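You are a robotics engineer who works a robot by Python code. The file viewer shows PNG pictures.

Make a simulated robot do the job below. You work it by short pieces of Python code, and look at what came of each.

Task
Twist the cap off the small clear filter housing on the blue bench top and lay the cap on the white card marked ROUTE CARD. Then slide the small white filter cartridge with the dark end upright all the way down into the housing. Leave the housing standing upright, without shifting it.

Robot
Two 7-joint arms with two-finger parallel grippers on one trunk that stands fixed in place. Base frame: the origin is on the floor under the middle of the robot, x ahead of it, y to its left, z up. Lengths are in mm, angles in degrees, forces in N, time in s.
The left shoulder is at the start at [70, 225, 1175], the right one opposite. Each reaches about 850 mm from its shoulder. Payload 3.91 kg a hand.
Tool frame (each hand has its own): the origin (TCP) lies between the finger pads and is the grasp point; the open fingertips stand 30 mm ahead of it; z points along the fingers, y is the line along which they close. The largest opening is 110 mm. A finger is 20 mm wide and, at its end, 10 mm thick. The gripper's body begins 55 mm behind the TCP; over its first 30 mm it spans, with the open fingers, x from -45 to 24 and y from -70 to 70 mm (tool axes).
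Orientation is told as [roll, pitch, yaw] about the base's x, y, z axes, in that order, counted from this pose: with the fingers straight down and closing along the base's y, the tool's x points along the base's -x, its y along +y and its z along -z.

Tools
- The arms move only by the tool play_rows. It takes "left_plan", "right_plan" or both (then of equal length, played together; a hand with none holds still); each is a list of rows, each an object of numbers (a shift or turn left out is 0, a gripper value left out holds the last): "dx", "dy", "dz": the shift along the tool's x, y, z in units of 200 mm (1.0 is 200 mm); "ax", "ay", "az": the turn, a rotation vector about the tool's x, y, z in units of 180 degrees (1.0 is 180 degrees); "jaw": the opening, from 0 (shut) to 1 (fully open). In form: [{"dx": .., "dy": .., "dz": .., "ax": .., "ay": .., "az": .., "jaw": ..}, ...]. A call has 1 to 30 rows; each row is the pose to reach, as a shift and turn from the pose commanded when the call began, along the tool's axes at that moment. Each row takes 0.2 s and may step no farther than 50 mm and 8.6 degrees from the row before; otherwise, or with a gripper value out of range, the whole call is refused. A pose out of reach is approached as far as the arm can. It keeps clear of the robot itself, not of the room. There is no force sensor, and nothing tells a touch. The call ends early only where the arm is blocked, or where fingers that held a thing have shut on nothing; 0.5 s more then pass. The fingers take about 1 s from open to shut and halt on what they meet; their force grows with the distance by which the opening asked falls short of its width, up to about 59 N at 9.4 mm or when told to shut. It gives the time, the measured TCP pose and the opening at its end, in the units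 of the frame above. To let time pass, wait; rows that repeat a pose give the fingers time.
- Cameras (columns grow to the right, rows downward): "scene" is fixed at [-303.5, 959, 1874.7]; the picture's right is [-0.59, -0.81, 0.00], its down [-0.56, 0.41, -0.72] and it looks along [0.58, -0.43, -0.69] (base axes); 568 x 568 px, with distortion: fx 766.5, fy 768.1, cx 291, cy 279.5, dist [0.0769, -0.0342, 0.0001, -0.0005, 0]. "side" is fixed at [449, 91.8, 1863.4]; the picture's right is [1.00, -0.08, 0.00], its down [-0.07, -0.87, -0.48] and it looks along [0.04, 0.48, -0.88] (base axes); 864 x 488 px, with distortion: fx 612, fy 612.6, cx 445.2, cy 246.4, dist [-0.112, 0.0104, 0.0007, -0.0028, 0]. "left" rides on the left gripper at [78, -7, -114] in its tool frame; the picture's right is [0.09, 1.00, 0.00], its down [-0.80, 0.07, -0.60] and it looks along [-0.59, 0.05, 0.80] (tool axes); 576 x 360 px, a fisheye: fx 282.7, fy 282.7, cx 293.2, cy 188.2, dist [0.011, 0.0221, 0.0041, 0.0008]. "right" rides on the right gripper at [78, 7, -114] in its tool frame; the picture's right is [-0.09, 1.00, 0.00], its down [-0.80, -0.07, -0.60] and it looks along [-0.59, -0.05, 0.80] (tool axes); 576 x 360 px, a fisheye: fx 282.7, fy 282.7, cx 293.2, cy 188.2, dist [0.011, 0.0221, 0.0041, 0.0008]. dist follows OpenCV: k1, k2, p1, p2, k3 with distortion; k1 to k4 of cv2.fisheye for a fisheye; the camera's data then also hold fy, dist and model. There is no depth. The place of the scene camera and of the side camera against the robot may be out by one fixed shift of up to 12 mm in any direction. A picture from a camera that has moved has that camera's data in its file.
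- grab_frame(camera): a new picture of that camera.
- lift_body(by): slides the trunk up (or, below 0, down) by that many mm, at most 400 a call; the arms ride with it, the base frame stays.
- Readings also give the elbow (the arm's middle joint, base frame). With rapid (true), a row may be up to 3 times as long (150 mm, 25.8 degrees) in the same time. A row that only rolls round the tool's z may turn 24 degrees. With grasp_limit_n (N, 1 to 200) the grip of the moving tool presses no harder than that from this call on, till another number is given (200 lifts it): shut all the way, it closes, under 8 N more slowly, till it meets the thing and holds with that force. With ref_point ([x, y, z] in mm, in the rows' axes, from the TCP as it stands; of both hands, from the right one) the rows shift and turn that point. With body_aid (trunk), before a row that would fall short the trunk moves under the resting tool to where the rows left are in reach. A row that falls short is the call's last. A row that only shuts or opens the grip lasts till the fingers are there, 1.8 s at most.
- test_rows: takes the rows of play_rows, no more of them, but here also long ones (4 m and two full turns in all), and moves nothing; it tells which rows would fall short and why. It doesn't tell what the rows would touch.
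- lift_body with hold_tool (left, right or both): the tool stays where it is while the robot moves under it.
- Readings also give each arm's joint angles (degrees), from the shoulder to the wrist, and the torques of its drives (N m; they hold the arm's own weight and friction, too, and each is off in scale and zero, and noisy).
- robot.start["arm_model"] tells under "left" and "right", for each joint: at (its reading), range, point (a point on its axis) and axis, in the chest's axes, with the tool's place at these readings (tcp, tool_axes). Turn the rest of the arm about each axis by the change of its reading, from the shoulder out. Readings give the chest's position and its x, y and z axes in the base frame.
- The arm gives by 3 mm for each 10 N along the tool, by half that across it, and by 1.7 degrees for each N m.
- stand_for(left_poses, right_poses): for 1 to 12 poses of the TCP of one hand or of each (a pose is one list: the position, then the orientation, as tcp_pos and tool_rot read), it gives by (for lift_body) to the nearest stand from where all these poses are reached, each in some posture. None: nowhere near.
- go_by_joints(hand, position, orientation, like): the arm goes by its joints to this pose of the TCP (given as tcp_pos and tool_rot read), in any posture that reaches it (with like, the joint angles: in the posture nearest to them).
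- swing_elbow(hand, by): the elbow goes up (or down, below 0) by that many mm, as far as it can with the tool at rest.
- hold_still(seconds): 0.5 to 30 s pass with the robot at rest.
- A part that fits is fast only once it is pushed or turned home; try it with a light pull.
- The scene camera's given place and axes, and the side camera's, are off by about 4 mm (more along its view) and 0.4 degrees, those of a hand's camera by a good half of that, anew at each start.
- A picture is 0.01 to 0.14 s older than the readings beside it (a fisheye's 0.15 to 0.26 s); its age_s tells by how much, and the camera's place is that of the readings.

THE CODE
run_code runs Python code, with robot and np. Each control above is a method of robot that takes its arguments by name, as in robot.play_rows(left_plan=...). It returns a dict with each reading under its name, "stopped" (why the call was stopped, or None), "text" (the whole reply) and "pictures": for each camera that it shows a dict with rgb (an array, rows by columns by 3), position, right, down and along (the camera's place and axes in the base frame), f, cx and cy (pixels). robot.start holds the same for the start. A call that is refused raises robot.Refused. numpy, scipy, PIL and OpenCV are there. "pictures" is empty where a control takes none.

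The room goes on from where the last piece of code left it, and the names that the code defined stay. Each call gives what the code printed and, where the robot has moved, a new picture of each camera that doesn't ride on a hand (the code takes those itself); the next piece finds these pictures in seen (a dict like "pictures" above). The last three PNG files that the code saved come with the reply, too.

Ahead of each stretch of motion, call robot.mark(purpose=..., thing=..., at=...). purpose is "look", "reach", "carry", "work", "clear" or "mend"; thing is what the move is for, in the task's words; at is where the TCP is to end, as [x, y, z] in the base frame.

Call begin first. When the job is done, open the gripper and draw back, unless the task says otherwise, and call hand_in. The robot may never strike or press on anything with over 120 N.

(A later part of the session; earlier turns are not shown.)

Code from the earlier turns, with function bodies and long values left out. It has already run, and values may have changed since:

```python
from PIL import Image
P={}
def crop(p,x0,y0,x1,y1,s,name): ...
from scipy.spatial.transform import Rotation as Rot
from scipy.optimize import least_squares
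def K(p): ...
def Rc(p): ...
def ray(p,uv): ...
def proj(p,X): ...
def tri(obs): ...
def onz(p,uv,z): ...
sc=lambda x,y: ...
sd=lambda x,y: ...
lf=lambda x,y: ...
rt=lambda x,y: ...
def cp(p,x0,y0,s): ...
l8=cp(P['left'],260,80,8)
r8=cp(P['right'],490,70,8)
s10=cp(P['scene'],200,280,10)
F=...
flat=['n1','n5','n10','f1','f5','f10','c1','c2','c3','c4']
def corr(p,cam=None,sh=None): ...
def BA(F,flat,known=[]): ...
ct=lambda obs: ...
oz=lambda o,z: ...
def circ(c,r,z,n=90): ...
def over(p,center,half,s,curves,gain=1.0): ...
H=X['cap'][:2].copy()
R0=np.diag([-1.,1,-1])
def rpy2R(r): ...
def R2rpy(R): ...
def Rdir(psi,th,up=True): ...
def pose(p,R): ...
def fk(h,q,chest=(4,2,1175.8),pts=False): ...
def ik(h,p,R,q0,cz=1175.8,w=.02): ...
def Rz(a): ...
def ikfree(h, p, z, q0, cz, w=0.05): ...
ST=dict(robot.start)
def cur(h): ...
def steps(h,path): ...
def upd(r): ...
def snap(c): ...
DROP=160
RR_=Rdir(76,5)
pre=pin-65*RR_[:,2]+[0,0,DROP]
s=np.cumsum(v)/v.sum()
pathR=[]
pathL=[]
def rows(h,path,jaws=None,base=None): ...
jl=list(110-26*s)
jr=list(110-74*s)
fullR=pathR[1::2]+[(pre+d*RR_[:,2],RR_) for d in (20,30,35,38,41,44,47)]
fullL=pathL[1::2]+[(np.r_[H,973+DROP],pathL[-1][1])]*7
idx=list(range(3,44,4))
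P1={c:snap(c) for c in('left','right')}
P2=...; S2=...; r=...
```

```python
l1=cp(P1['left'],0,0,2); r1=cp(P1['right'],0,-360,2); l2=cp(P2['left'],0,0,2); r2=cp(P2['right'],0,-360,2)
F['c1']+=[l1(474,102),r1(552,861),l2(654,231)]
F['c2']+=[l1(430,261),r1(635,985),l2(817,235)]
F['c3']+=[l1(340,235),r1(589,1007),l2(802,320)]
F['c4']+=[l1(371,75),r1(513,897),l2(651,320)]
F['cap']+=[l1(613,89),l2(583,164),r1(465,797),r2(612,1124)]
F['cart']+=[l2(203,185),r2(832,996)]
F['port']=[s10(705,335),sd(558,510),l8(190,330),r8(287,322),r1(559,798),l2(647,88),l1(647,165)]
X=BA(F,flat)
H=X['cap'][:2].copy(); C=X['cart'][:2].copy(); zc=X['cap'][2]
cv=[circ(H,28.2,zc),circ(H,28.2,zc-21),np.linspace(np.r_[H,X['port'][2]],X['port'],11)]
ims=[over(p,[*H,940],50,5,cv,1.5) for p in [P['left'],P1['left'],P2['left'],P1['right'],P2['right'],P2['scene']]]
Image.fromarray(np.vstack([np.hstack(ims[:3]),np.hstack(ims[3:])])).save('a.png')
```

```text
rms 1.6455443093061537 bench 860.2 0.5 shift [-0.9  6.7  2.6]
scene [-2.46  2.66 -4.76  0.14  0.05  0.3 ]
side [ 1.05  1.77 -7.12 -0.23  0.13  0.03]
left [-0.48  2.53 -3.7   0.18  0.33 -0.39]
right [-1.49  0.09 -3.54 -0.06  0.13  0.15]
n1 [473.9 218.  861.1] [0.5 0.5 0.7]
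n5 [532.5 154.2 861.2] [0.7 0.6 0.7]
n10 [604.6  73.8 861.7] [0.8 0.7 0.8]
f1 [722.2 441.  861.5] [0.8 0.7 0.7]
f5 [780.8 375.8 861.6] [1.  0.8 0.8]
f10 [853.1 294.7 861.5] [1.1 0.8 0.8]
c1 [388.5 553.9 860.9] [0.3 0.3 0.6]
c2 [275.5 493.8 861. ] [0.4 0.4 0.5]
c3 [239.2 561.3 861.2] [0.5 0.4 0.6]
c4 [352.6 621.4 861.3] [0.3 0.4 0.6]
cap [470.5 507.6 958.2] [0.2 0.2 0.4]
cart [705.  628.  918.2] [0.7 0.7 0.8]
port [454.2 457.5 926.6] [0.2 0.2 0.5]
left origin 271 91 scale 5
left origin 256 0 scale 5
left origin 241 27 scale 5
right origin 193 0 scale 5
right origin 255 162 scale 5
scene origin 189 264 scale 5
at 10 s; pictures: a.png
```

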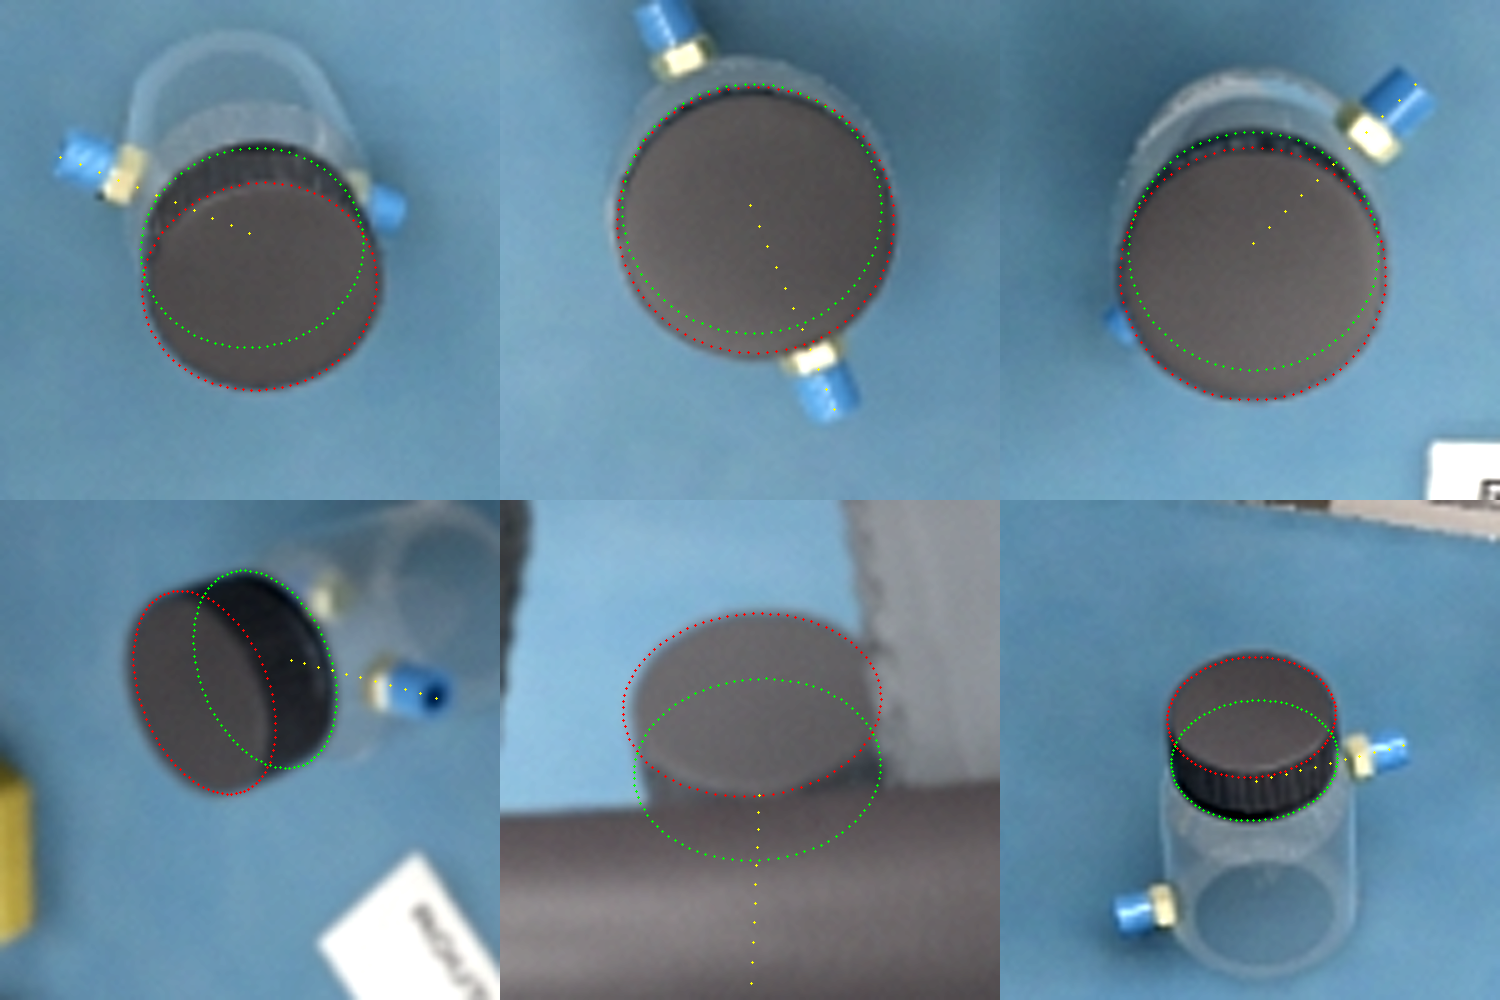

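```python
robot.mark(purpose='reach',thing='filter housing: cap (left hand) and its side fitting (right hand)',at=[470.3,507.,973.])
r=upd(robot.lift_body(by=-162))
P3={c:snap(c) for c in('left','right','scene','side')}; S3=dict(ST)
def both(PP,name='a.png'): Image.fromarray(np.vstack([PP['left']['rgb'],PP['right']['rgb']])).resize((1152,1440),Image.BICUBIC).save(name)
both(P3)
crop(P3['left'],190,40,420,240,5,'b.png'); crop(P3['right'],190,20,420,220,5,'c.png')
```

```text
clock: 12.9
left_tcp_pos: [467.4, 506.3, 974.9]
left_tool_rot: [-0.2, 0.1, 110.0]
left_gripper_width: 84.1
left_joint angles: [-19.9, 146.6, -1.4, 77.6, -70.3, 57.2, -151.3]
left_joint torques: [11.64, 8.7, 3.28, -6.24, 0.17, -0.05, 0.07]
left_elbow: [173.9, 391.0, 1240.5]
right_tcp_pos: [441.4, 401.8, 925.2]
right_tool_rot: [0.7, 84.9, -103.2]
right_gripper_width: 36.3
right_joint angles: [100.3, -16.3, -113.3, 74.4, 13.4, -13.7, -72.0]
right_joint torques: [15.54, 0.02, 7.49, -1.76, 2.17, -0.33, 0.13]
right_elbow: [350.4, -123.4, 1054.6]
trunk travel left (down, up): [-508.0, 432.0]
chest position: [3.7, 2.6, 1013.7]
chest axes: [[1.0, 0.0, -0.0037], [0.0, 1.0, -0.0027], [0.0037, 0.0027, 1.0]]
at 13 s; pictures: scene, side, a.png, b.png, c.png
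```

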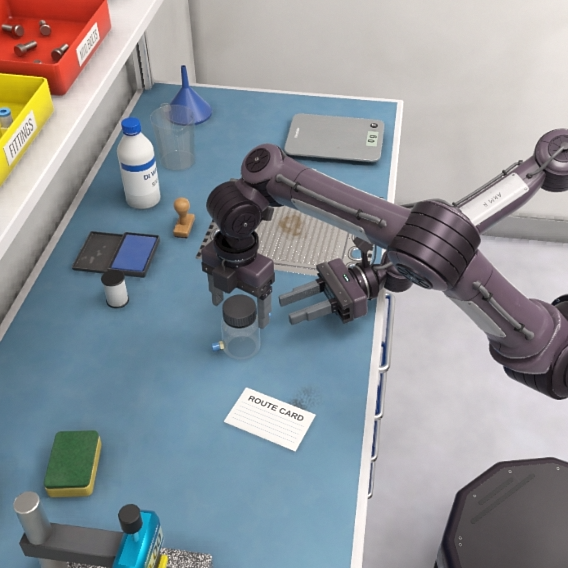

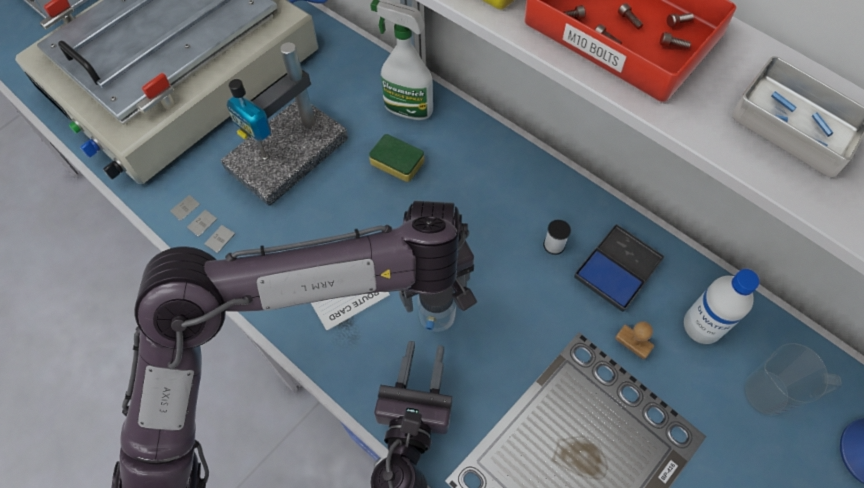

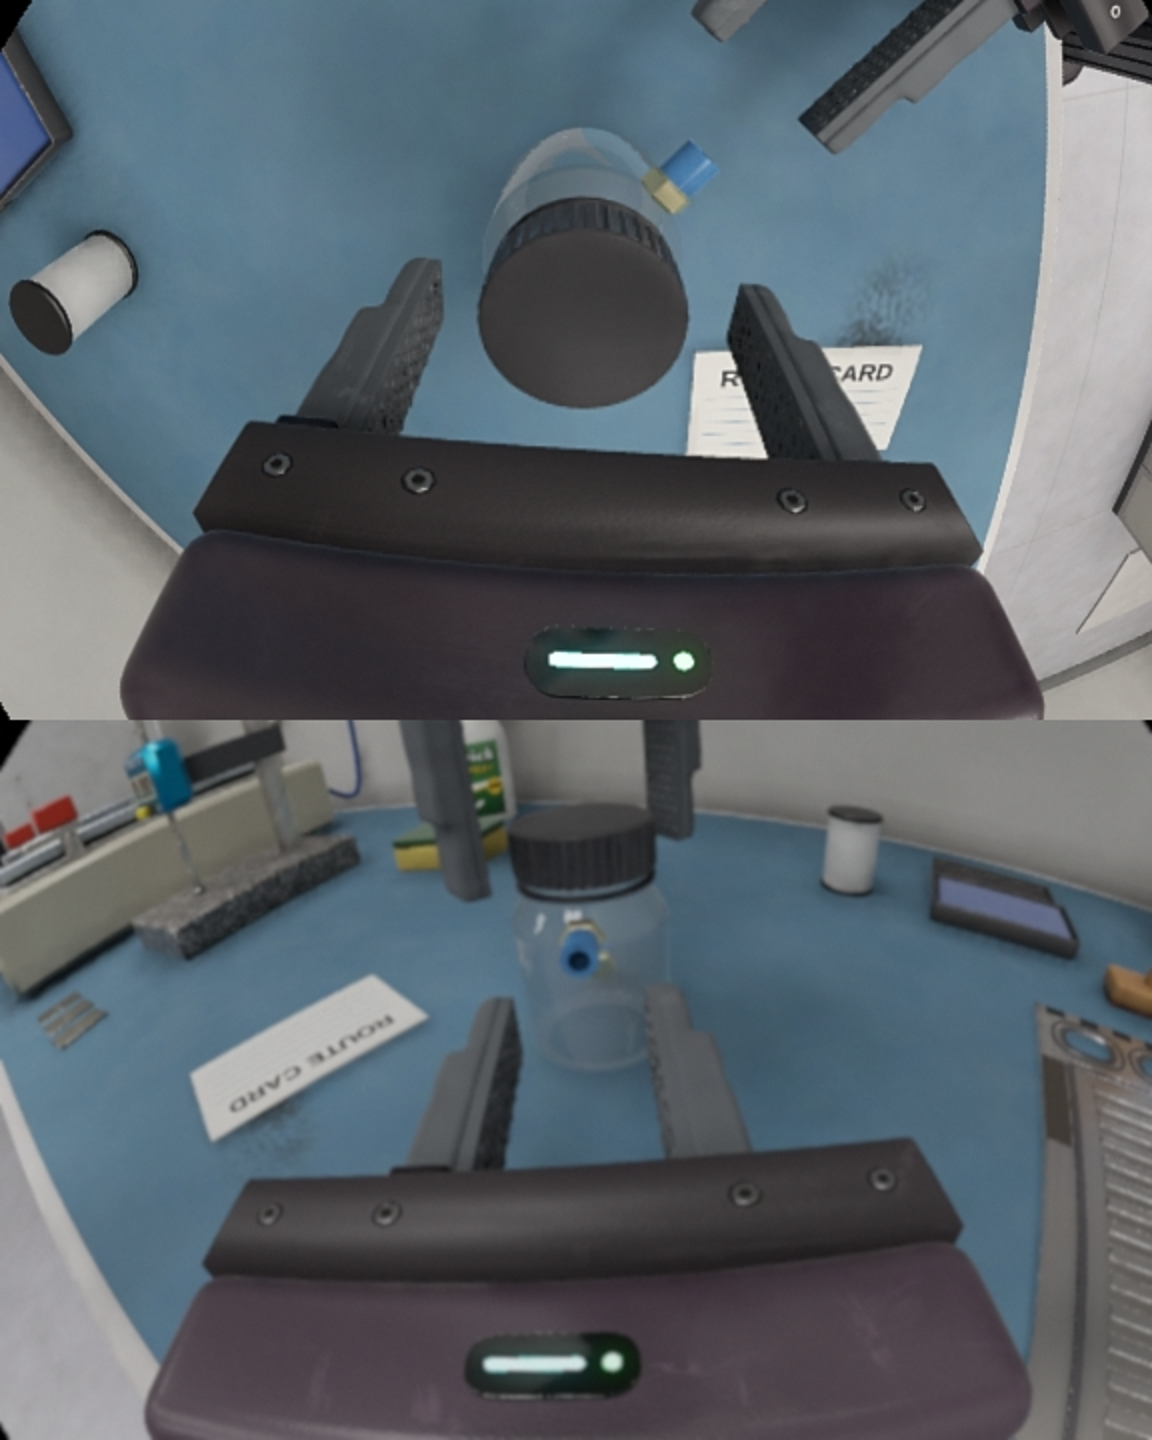

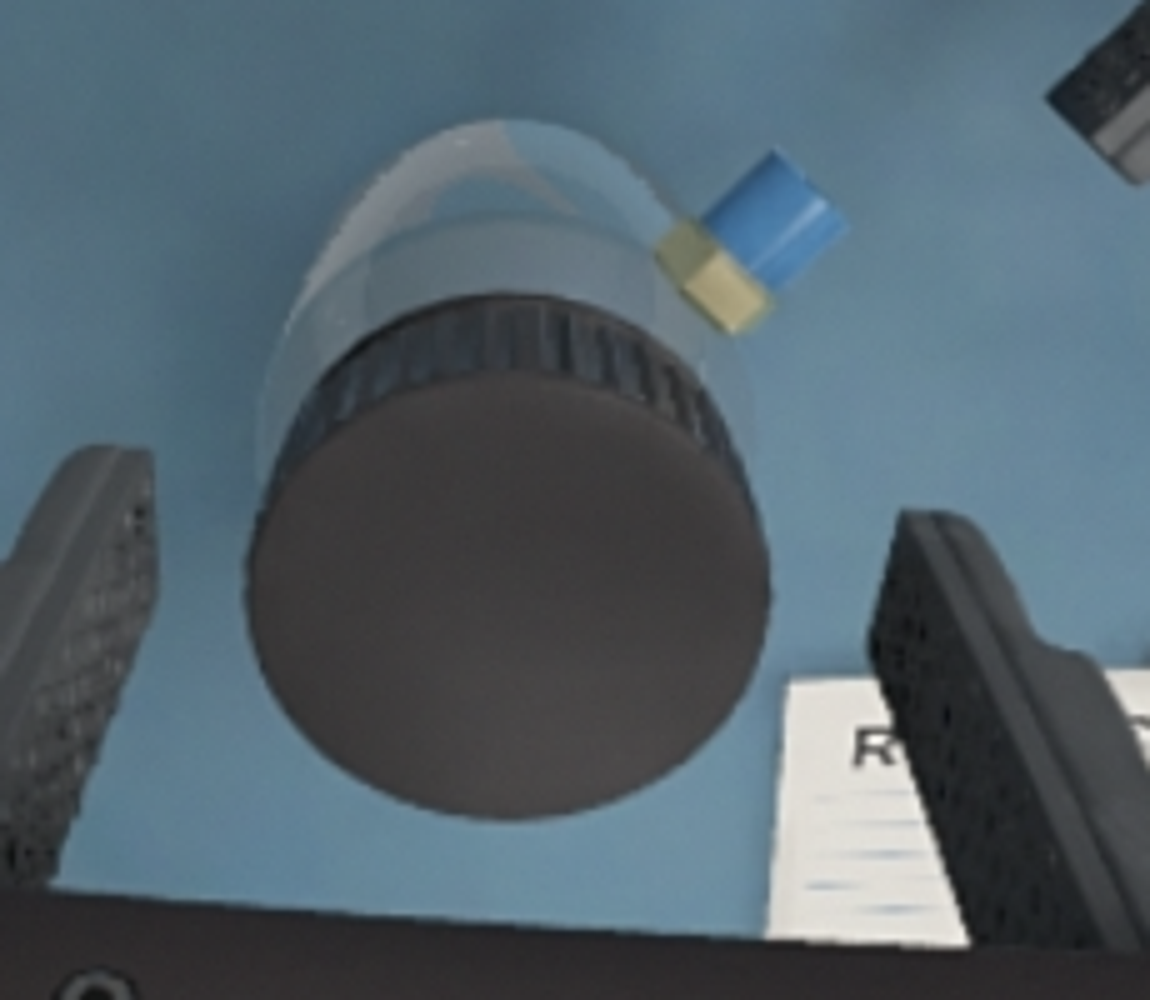

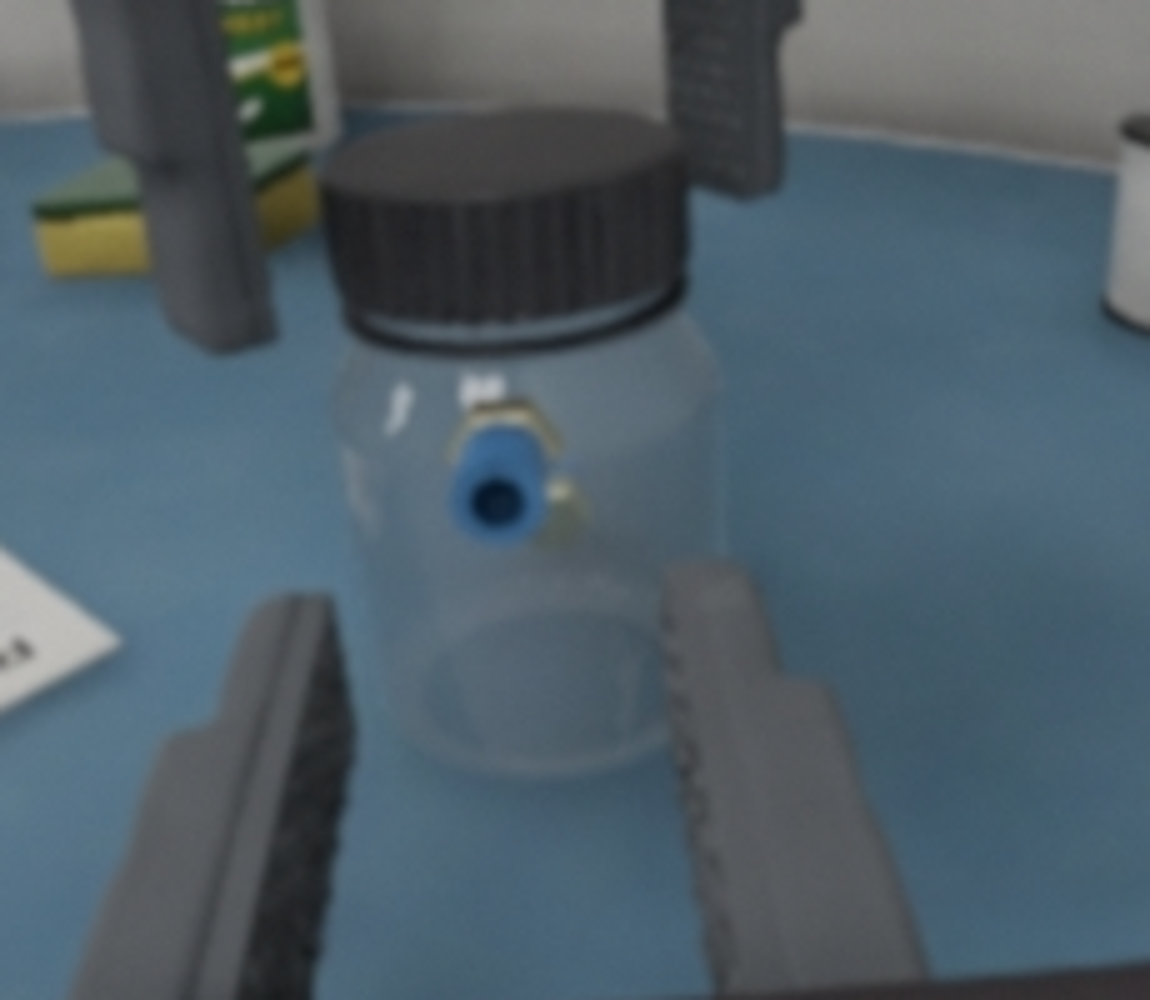

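```python
l3=cp(P3['left'],190,40,5); r3=cp(P3['right'],190,20,5)
def totool(h,X_,S_=None):
    S_=ST if S_ is None else S_
    return rpy2R(S_[h+'_tool_rot']).T@(np.array(X_)-S_[h+'_tcp_pos'])
def ontool(h,o,zt,S_=None,c=True):
    S_=ST if S_ is None else S_
    O,d=ray(corr(o[0]) if c else o[0],o[1]); R=rpy2R(S_[h+'_tool_rot']); O=R.T@(O-S_[h+'_tcp_pos']); d=R.T@d
    return (O+d*(zt-O[2])/d[2]).round(1)
for c in (True,False):
    print('L',[ontool('left',l3(*u),30,c=c) for u in[(152,450),(158,590),(903,512),(868,650)]])
    print('R',[ontool('right',r3(*u),30,c=c) for u in[(332,597),(357,735),(664,567)]])
print(totool('left',P3['left']['position']),totool('right',P3['right']['position']))
print(totool('left',P2['left']['position'],S2),totool('right',P2['right']['position'],S2))
def fitc(pts):
    pts=np.array(pts)[:,:2]; s=least_squares(lambda x:np.linalg.norm(pts-x[:2],axis=1)-x[2],np.r_[pts.mean(0),25]); return s.x.round(1),np.abs(s.fun).max().round(2)
rim=[(246,595),(771,595),(510,821),(515,372),(330,762),(690,760)]
for z in(956,958,960): print(z,fitc([oz(l3(*u),z) for u in rim]))
print('port tip',ct([l3(813,188),r3(496,501)]),'cap',ct([l3(510,592),r3(507,152)]))
for u in[(778,149),(849,228),(703,218),(775,294),(690,220),(773,302),(655,255),(735,335)]: print(u,oz(l3(*u),926.5),totool('right',oz(l3(*u),926.5)).round(1))
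print(totool('right',oz(r3(496,501),926.5)))
```

```text
L [array([  7.2, -43.7,  30. ]), array([-11.9, -43.6,  30. ]), array([ 7.8, 45.6, 30. ]), array([-12. ,  45.8,  30. ])]
R [array([  7.5, -21.5,  30. ]), array([-11.5, -21.4,  30. ]), array([ 7.8, 16.8, 30. ])]
L [array([  8.9, -42.9,  30. ]), array([ -9.7, -43. ,  30. ]), array([ 8.8, 43.9, 30. ]), array([-10.5,  44. ,  30. ])]
R [array([  6.9, -20. ,  30. ]), array([-11.7, -19.9,  30. ]), array([ 7.3, 17.5, 30. ])]
[  77.89656595   -7.44928836 -114.03891054] [  76.25013155    7.7192121  -112.98929685]
[  77.4146958    -7.75647215 -114.43868233] [  74.71555873    9.19586354 -114.62962696]
956 (array([466.3, 511.6,  30. ]), np.float64(0.14))
958 (array([466.8, 510.5,  29.5]), np.float64(0.16))
960 (array([467.3, 509.4,  29.1]), np.float64(0.19))
port tip (array([452.2, 456.9, 927. ]), [0.1, 0.1]) cap (array([468.8, 505.9, 960.7]), [0.1, 0.1])
(778, 149) [458.3 454.7 926.5] [ 6.2  3.7 55.1]
(849, 228) [445.7 459.1 926.5] [ 6.3 -9.6 56.3]
(703, 218) [462.2 466.5 926.5] [ 7.3  4.7 67.4]
(775, 294) [449.5 470.9 926.5] [ 7.4 -8.7 68.6]
(690, 220) [463.4 467.4 926.5] [ 7.4  5.6 68.6]
(773, 302) [449.2 472.  926.5] [ 7.5 -9.3 69.6]
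(655, 255) [465.1 473.3 926.5] [ 8.   5.8 74.7]
(735, 335) [451.3 478.  926.5] [ 8.1 -8.7 75.9]
[ 6.37997686 -2.91582776 56.83074734]
at 13 s; pictures: none, as the robot has not moved
```

```python
def trow(d=(0,0,0),a=(0,0,0),jaw=None):
    r=dict(zip(['dx','dy','dz','ax','ay','az'],map(float,np.r_[np.array(d)/200,np.array(a)/180])))
    if jaw is not None: r['jaw']=float(jaw/110)
    return r
ts=[.15,.4,.65,.85,.96,1]
Lp=[trow(np.array([-.7,-2,2])*t,(0,0,14*t),84-14*t) for t in ts]
ok=None
for adv in (41,40,39,38,37):
    Rp=[trow(np.array([5,-.2,adv])*t,jaw=36.3-10*t) for t in ts]
    tx=robot.test_rows(left_plan=Lp,right_plan=Rp)['text']; print(adv,tx)
    if tx.startswith('every'): ok=adv; break
if ok:
    robot.mark(purpose='reach',thing='side fitting of the filter housing, to hold the housing still',at=[451.,440.,926.])
    r=upd(robot.play_rows(left_plan=Lp,right_plan=Rp))
    P4={c:snap(c) for c in('left','right')}
    crop(P4['left'],190,40,420,240,5,'b.png'); crop(P4['right'],190,20,420,220,5,'c.png')
```

```text
41 every row is in reach
clock: 15.4
left_tcp_pos: [469.4, 508.3, 973.4]
left_tool_rot: [-0.2, -0.2, 96.0]
left_gripper_width: 69.4
left_joint angles: [-20.0, 147.3, -2.4, 77.9, -68.2, 57.6, -164.0]
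left_joint torques: [12.5, 8.64, 2.78, -6.68, 0.07, 0.08, 0.04]
left_elbow: [173.6, 386.2, 1242.0]
right_tcp_pos: [450.0, 440.0, 925.0]
right_tool_rot: [1.7, 85.0, -102.1]
right_gripper_width: 27.1
right_joint angles: [82.2, -20.7, -94.3, 62.2, 0.7, -7.2, -95.5]
right_joint torques: [16.03, -3.29, 7.83, 1.86, 2.21, 0.02, 0.15]
right_elbow: [341.5, -100.3, 976.2]
left joints allow a turn about the tool's z of: [0.0, -340.0]
right joints allow a turn about the tool's z of: [0.0, 0.0]
trunk travel left (down, up): [-508.0, 432.0]
chest position: [4.2, 2.8, 1013.1]
chest axes: [[1.0, 0.0, -0.004], [0.0, 1.0, -0.003], [0.004, 0.003, 1.0]]
at 15 s; pictures: scene, side, b.png, c.png
```

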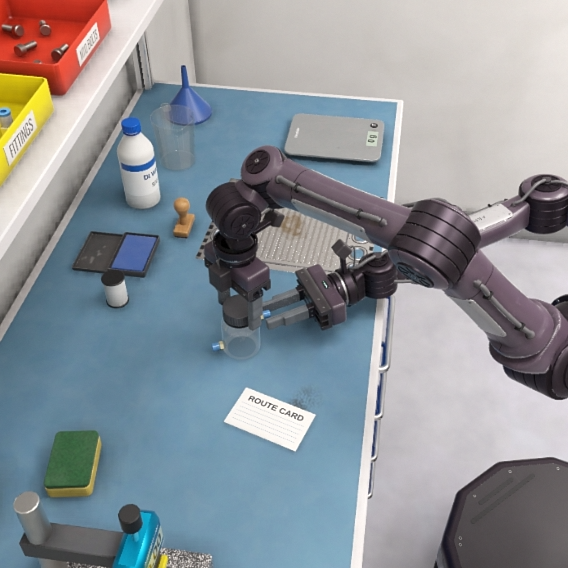

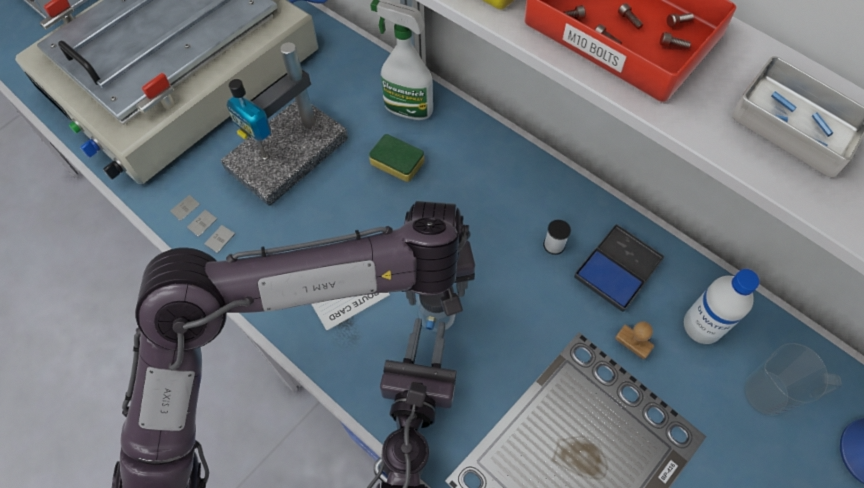

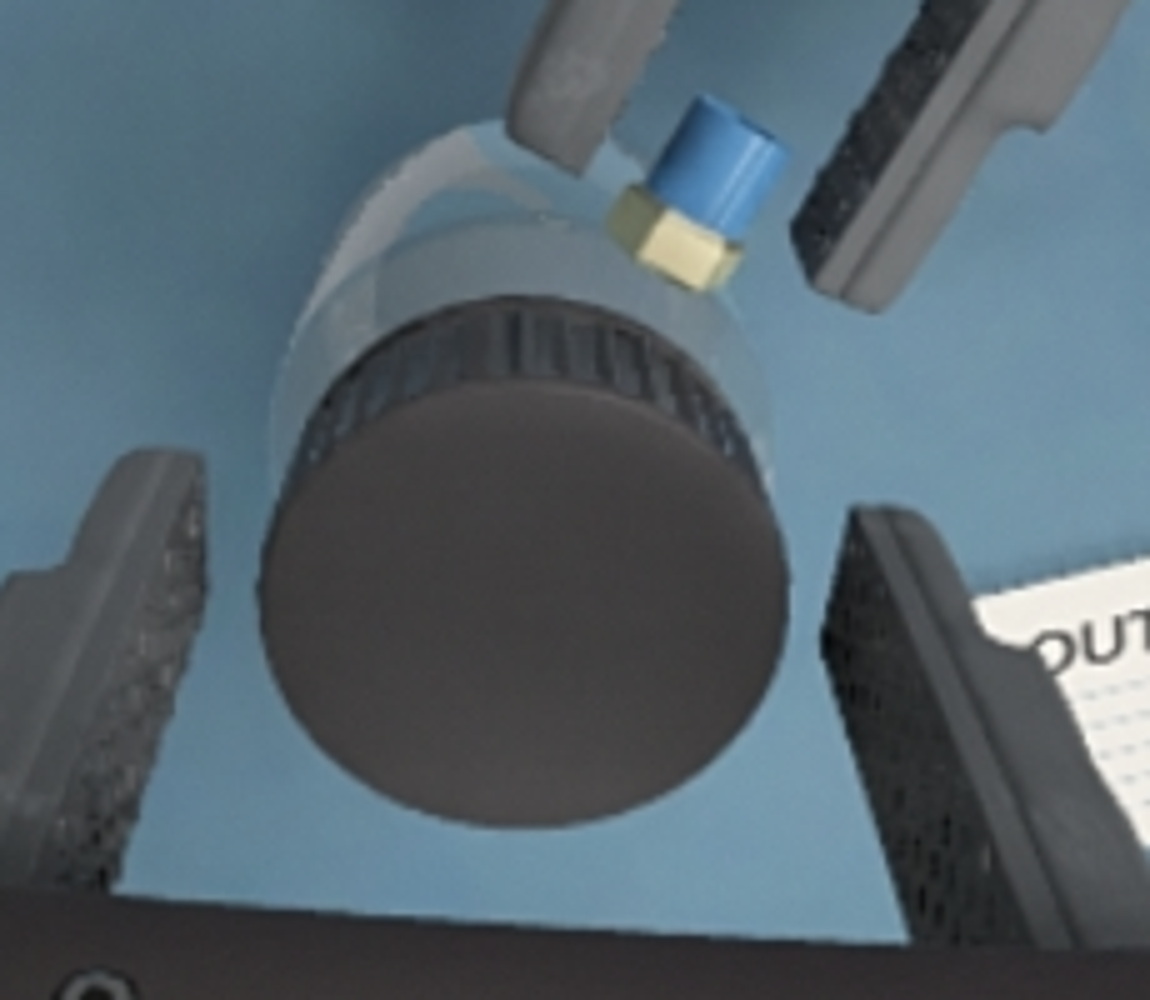

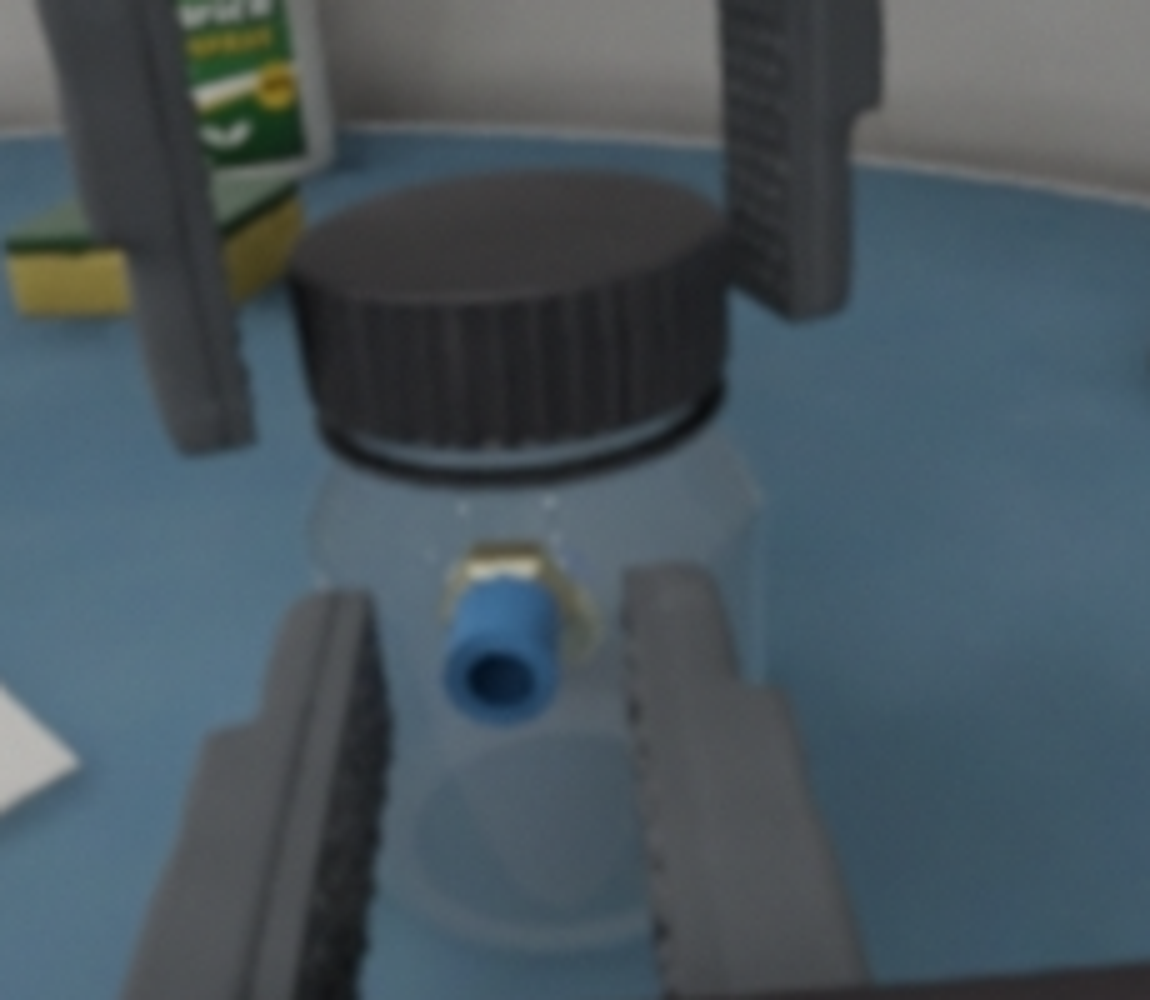

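```python
r=upd(robot.play_rows(right_plan=[{'jaw':0}],grasp_limit_n=40))
if ST['right_gripper_width']>6:
    robot.mark(purpose='reach',thing='cap of the filter housing',at=[469.4,508.,973.])
    r=upd(robot.play_rows(left_plan=[{'jaw':0}]))
P5={c:snap(c) for c in('left','right')}
crop(P5['left'],190,20,420,220,5,'b.png'); crop(P5['right'],190,20,420,220,5,'c.png')
```

```text
clock: 17.0
left_tcp_pos: [469.4, 508.0, 973.4]
left_tool_rot: [-0.2, -0.2, 96.0]
left_gripper_width: 69.4
left_joint angles: [-20.0, 147.2, -2.4, 77.9, -68.2, 57.6, -164.0]
left_joint torques: [11.97, 9.03, 2.82, -6.94, 0.1, 0.05, 0.01]
left_elbow: [173.6, 386.2, 1242.0]
right_tcp_pos: [450.0, 440.3, 925.0]
right_tool_rot: [-1.2, 84.7, -105.1]
right_gripper_width: 11.9
right_joint angles: [82.4, -20.8, -94.1, 62.2, 0.1, -7.3, -95.2]
right_joint torques: [16.15, -4.73, 7.55, 2.37, 1.98, 0.02, 0.14]
right_elbow: [341.5, -100.3, 976.2]
right joints allow a turn about the tool's z of: [0.0, 0.0]
trunk travel left (down, up): [-508.0, 432.0]
chest position: [4.2, 2.5, 1013.2]
chest axes: [[1.0, -0.0001, -0.0039], [0.0001, 1.0, -0.0027], [0.0039, 0.0027, 1.0]]
clock: 18.0
left_tcp_pos: [469.2, 506.5, 973.3]
left_tool_rot: [0.2, 0.0, 96.0]
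left_gripper_width: 54.5
left_joint angles: [-20.4, 147.6, -2.7, 77.6, -68.3, 58.4, -164.3]
left_joint torques: [12.02, 8.18, 3.02, -6.43, 0.51, -0.34, 0.04]
left_elbow: [178.2, 384.3, 1243.4]
right_tcp_pos: [450.3, 440.5, 924.8]
right_tool_rot: [-1.8, 84.6, -106.0]
right_gripper_width: 11.9
right_joint angles: [82.3, -20.8, -94.1, 62.1, 0.1, -7.6, -95.1]
right_joint torques: [15.36, -4.85, 7.44, 3.28, 1.98, 0.44, 0.09]
right_elbow: [341.5, -100.3, 976.2]
left joints allow a turn about the tool's z of: [0.0, -340.0]
trunk travel left (down, up): [-508.0, 432.0]
chest position: [3.9, 2.4, 1013.2]
chest axes: [[1.0, 0.0, -0.0036], [0.0, 1.0, -0.0026], [0.0036, 0.0026, 1.0]]
at 18 s; pictures: scene, side, b.png, c.png
```

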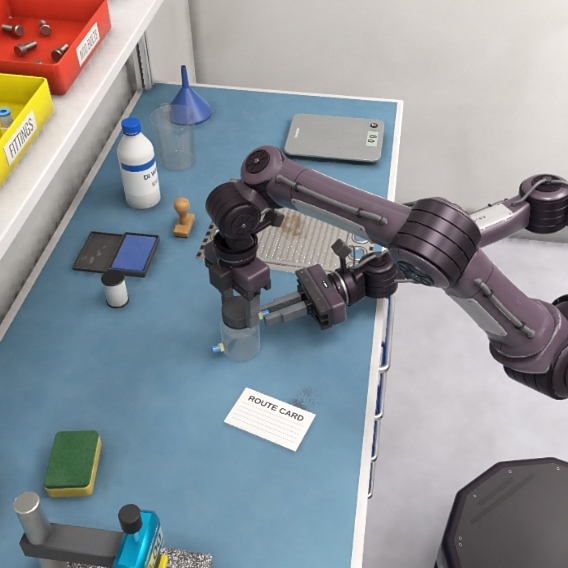

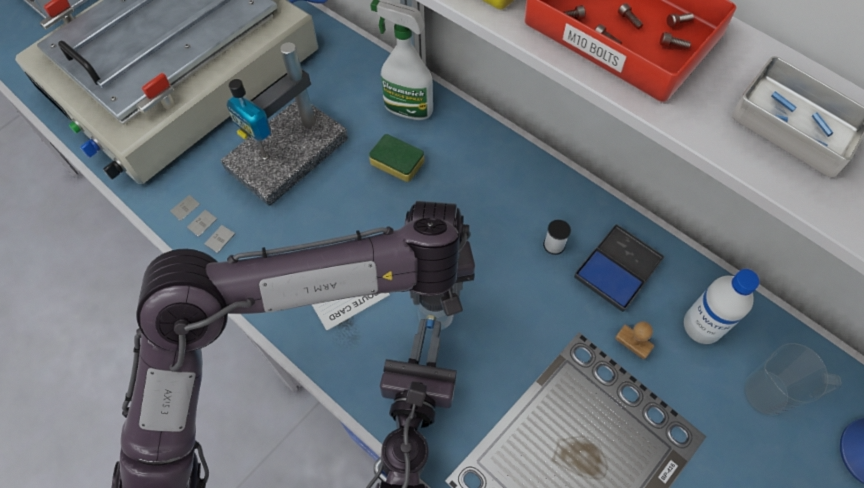

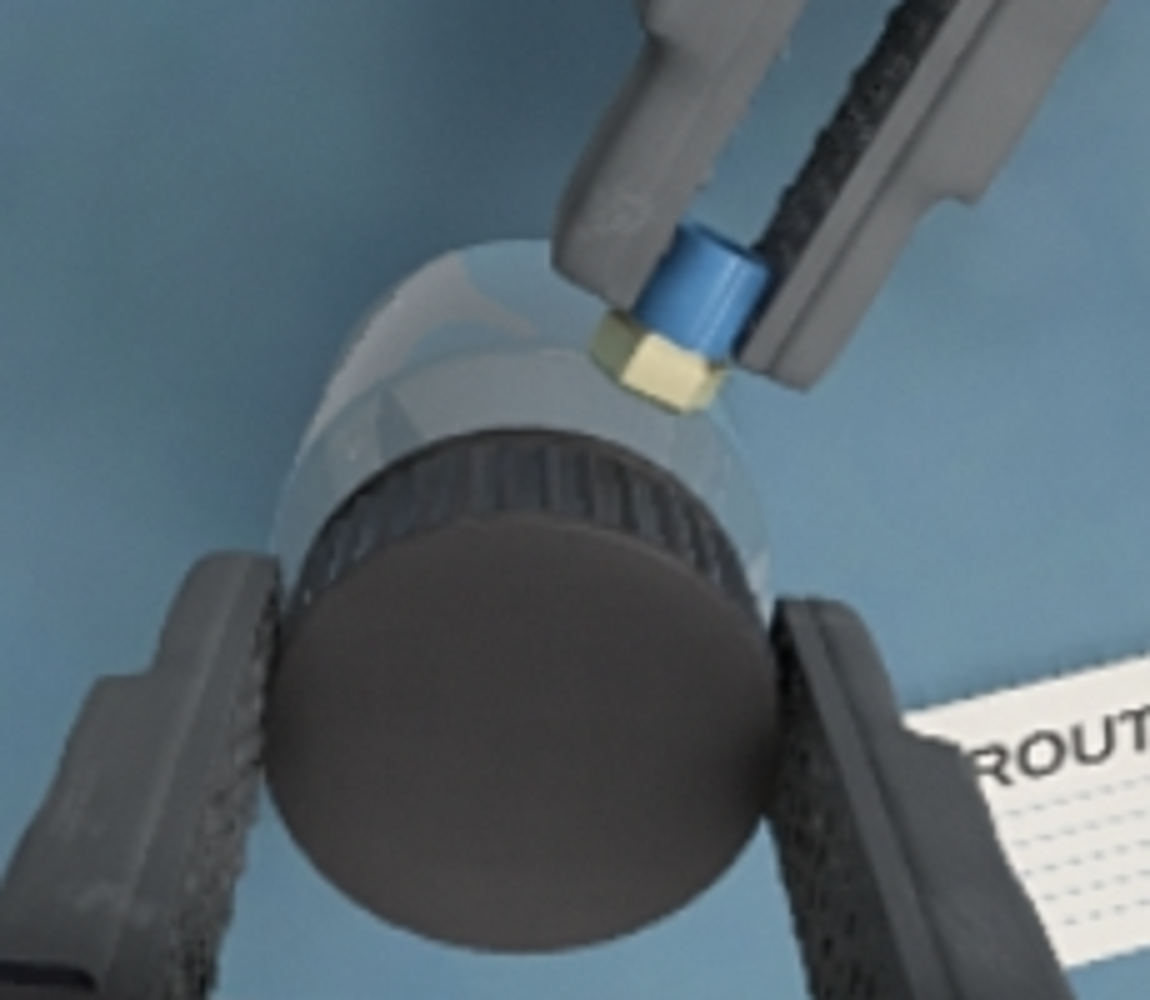

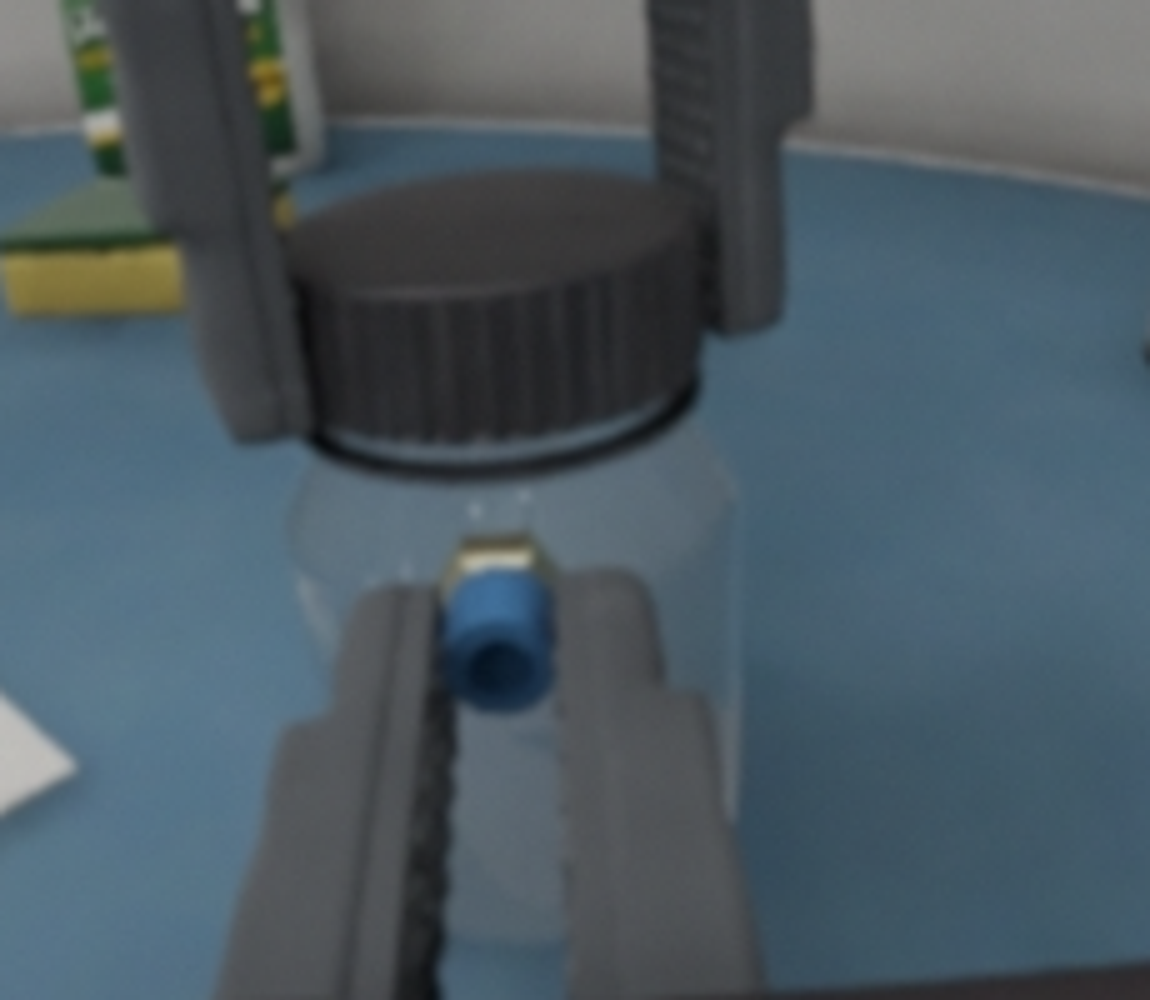

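```python
l5=cp(P5['left'],190,20,5)
rim=[(262,725),(780,735),(525,955),(520,513),(330,885),(700,893)]
cc,e=fitc([ontool('left',l5(*u),14,c=False) for u in rim]); 
fg=[ontool('left',l5(*u),30,c=False) for u in[(277,557),(778,601)]]
print(cc,e,fg)
off=np.array([cc[0]-(np.mean([f[0] for f in fg])-9.5),cc[1]-np.mean([f[1] for f in fg]),0]); print(off)
ref=[float(np.clip(off[0],-4.5,0)),0.,0.]
robot.mark(purpose='work',thing='cap of the filter housing: twist it off',at=[466.,506.,975.])
r=upd(robot.play_rows(left_plan=[trow((0,0,0),(0,0,-a)) for a in (4,11,19,27,35,40)],ref_point=ref,grasp_limit_n=200))
P6={c:snap(c) for c in('left','right')}
crop(P6['left'],190,20,420,220,5,'b.png'); crop(P6['right'],190,20,420,220,5,'c.png')
```

```text
[-3.7  2.  28. ] 0.17 [array([ 10.2, -26.5,  30. ]), array([ 9.6, 30.2, 30. ])]
[-4.1   0.15  0.  ]
clock: 19.6
left_tcp_pos: [470.9, 508.5, 973.2]
left_tool_rot: [0.3, -0.4, 135.9]
left_gripper_width: 54.5
left_joint angles: [-22.8, 145.1, 2.4, 74.0, -76.2, 55.5, -129.8]
left_joint torques: [11.46, 9.69, 4.2, -7.05, 1.31, 0.1, 0.06]
left_elbow: [185.9, 396.2, 1232.2]
right_tcp_pos: [450.4, 440.7, 924.9]
right_tool_rot: [3.4, 84.6, -101.0]
right_gripper_width: 12.0
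right_joint angles: [82.5, -20.9, -94.2, 62.1, 0.0, -7.8, -95.3]
right_joint torques: [15.23, -5.2, 7.96, 3.8, 2.16, 0.57, 0.13]
right_elbow: [339.5, -98.5, 974.8]
left joints allow a turn about the tool's z of: [40.0, -300.0]
trunk travel left (down, up): [-508.0, 432.0]
chest position: [2.8, 4.0, 1012.2]
chest axes: [[1.0, 0.0004, -0.0032], [-0.0004, 1.0, -0.0027], [0.0032, 0.0027, 1.0]]
at 20 s; pictures: scene, side, b.png, c.png
```

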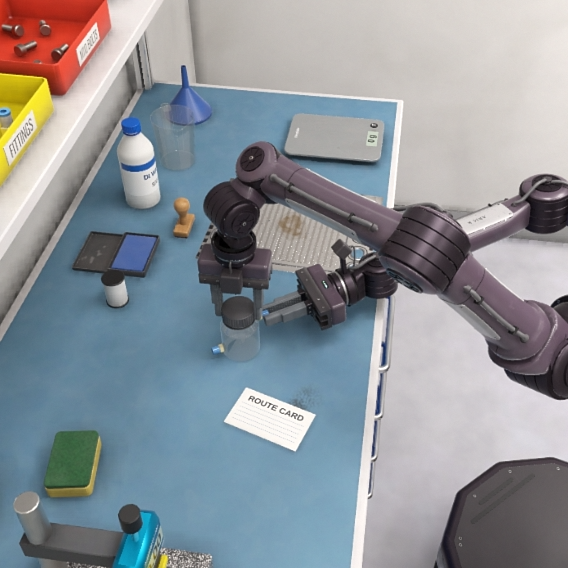

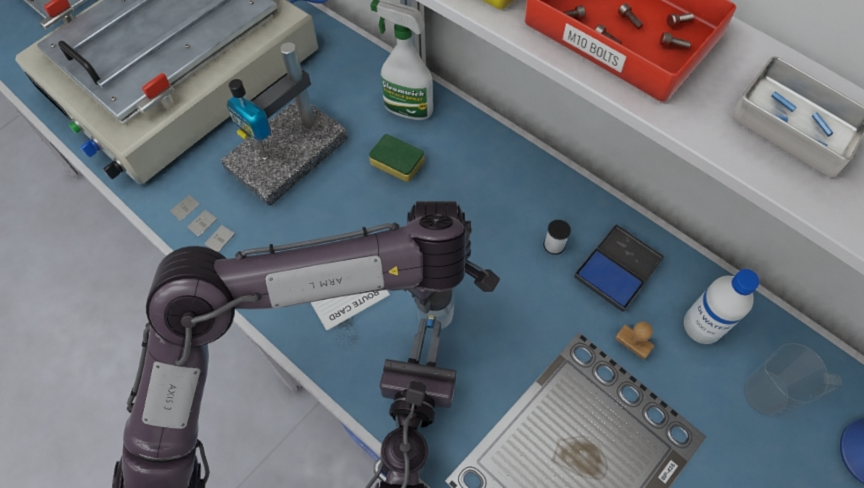

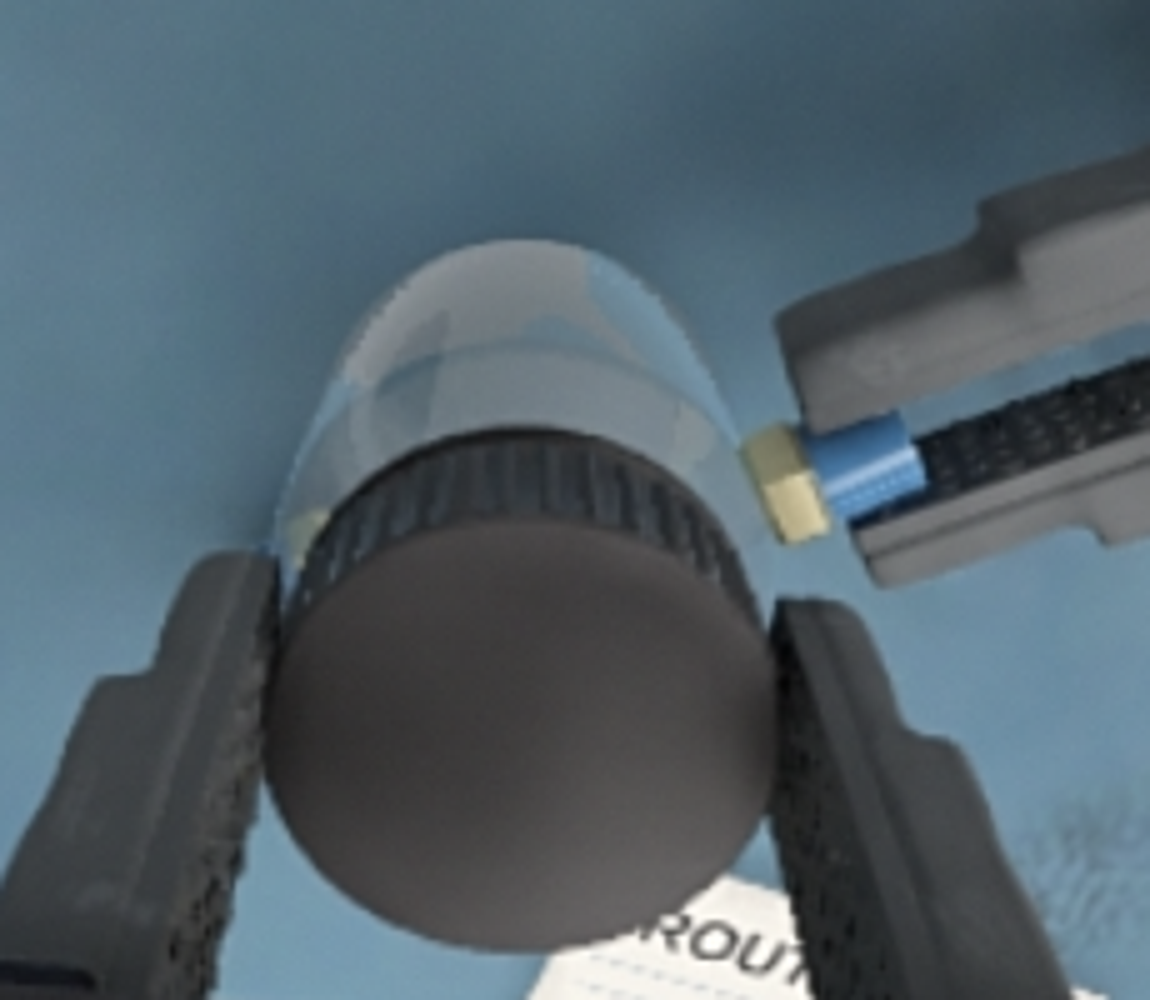

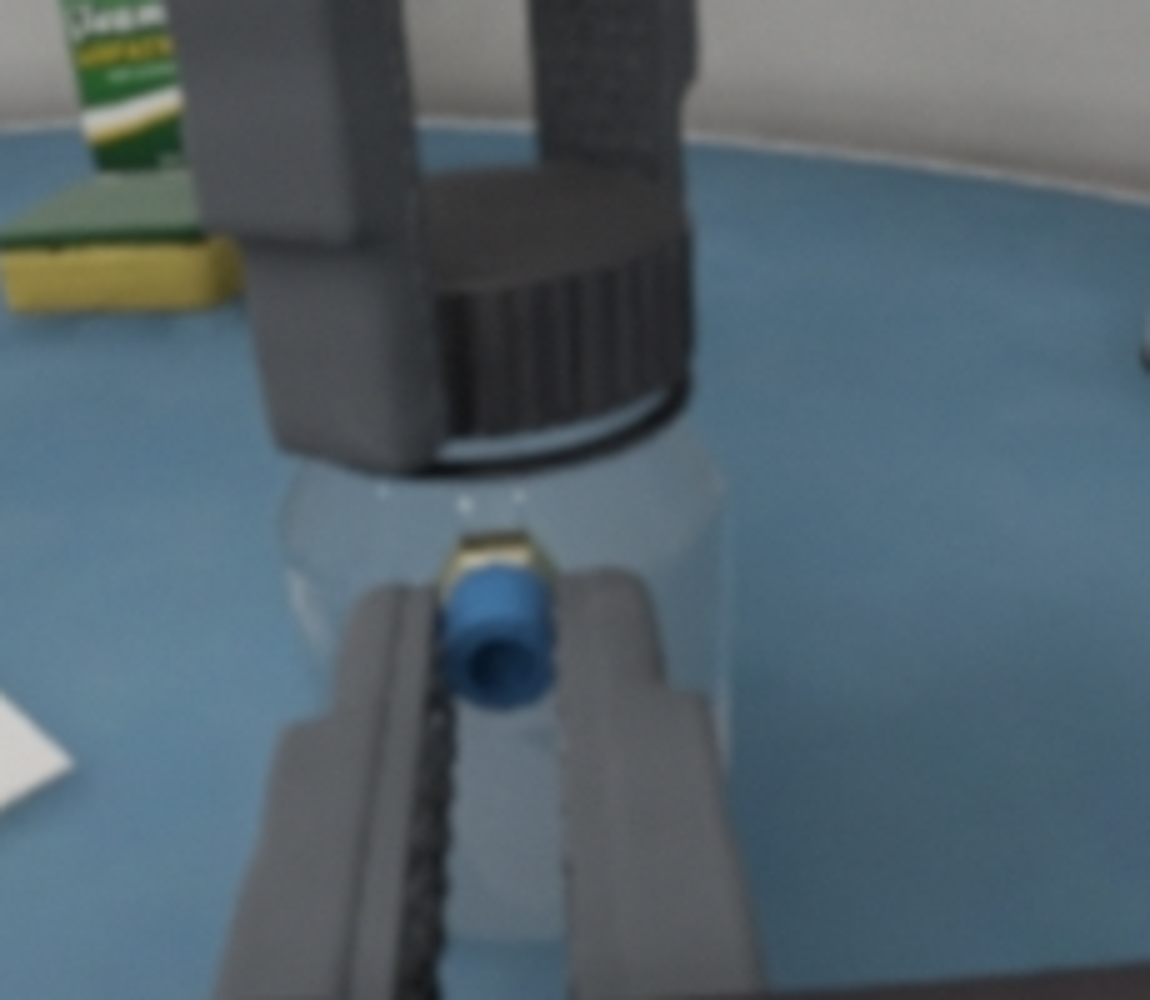

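```python
N=20
v=np.minimum(1,np.minimum(np.arange(N)+1,N-np.arange(N))/2.); s=np.cumsum(v)/v.sum()
plan=[trow((0,0,-3.2*t),(0,0,-290*t)) for t in s]
tx=robot.test_rows(left_plan=plan)['text']; print(tx)
try:
    r=upd(robot.play_rows(left_plan=plan,ref_point=ref))
    P7={c:snap(c) for c in('left','right')}
    crop(P7['left'],190,20,420,220,5,'b.png'); crop(P7['right'],190,20,420,220,5,'c.png')
except robot.Refused as e: print('refused',e)
```

```text
every row is in reach
clock: 24.1
left_tcp_pos: [466.7, 506.3, 977.0]
left_tool_rot: [0.0, 0.2, 65.8]
left_gripper_width: 54.5
left_joint angles: [-21.9, 142.6, 5.4, 74.0, -79.9, 52.7, 158.4]
left_joint torques: [12.47, 10.14, 3.65, -6.61, 0.46, -0.11, -0.03]
left_elbow: [177.2, 405.7, 1228.8]
right_tcp_pos: [449.8, 440.5, 924.6]
right_tool_rot: [2.2, 84.5, -102.1]
right_gripper_width: 12.0
right_joint angles: [82.5, -20.8, -94.2, 62.5, -0.1, -8.0, -95.2]
right_joint torques: [15.26, -4.66, 8.04, 2.53, 2.25, 0.45, 0.07]
right_elbow: [341.9, -102.3, 975.6]
left joints allow a turn about the tool's z of: [330.0, -10.0]
trunk travel left (down, up): [-508.0, 432.0]
chest position: [5.2, 2.4, 1012.6]
chest axes: [[1.0, 0.0, -0.0039], [0.0, 1.0, -0.0031], [0.0039, 0.0031, 1.0]]
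at 24 s; pictures: scene, side, b.png, c.png
```

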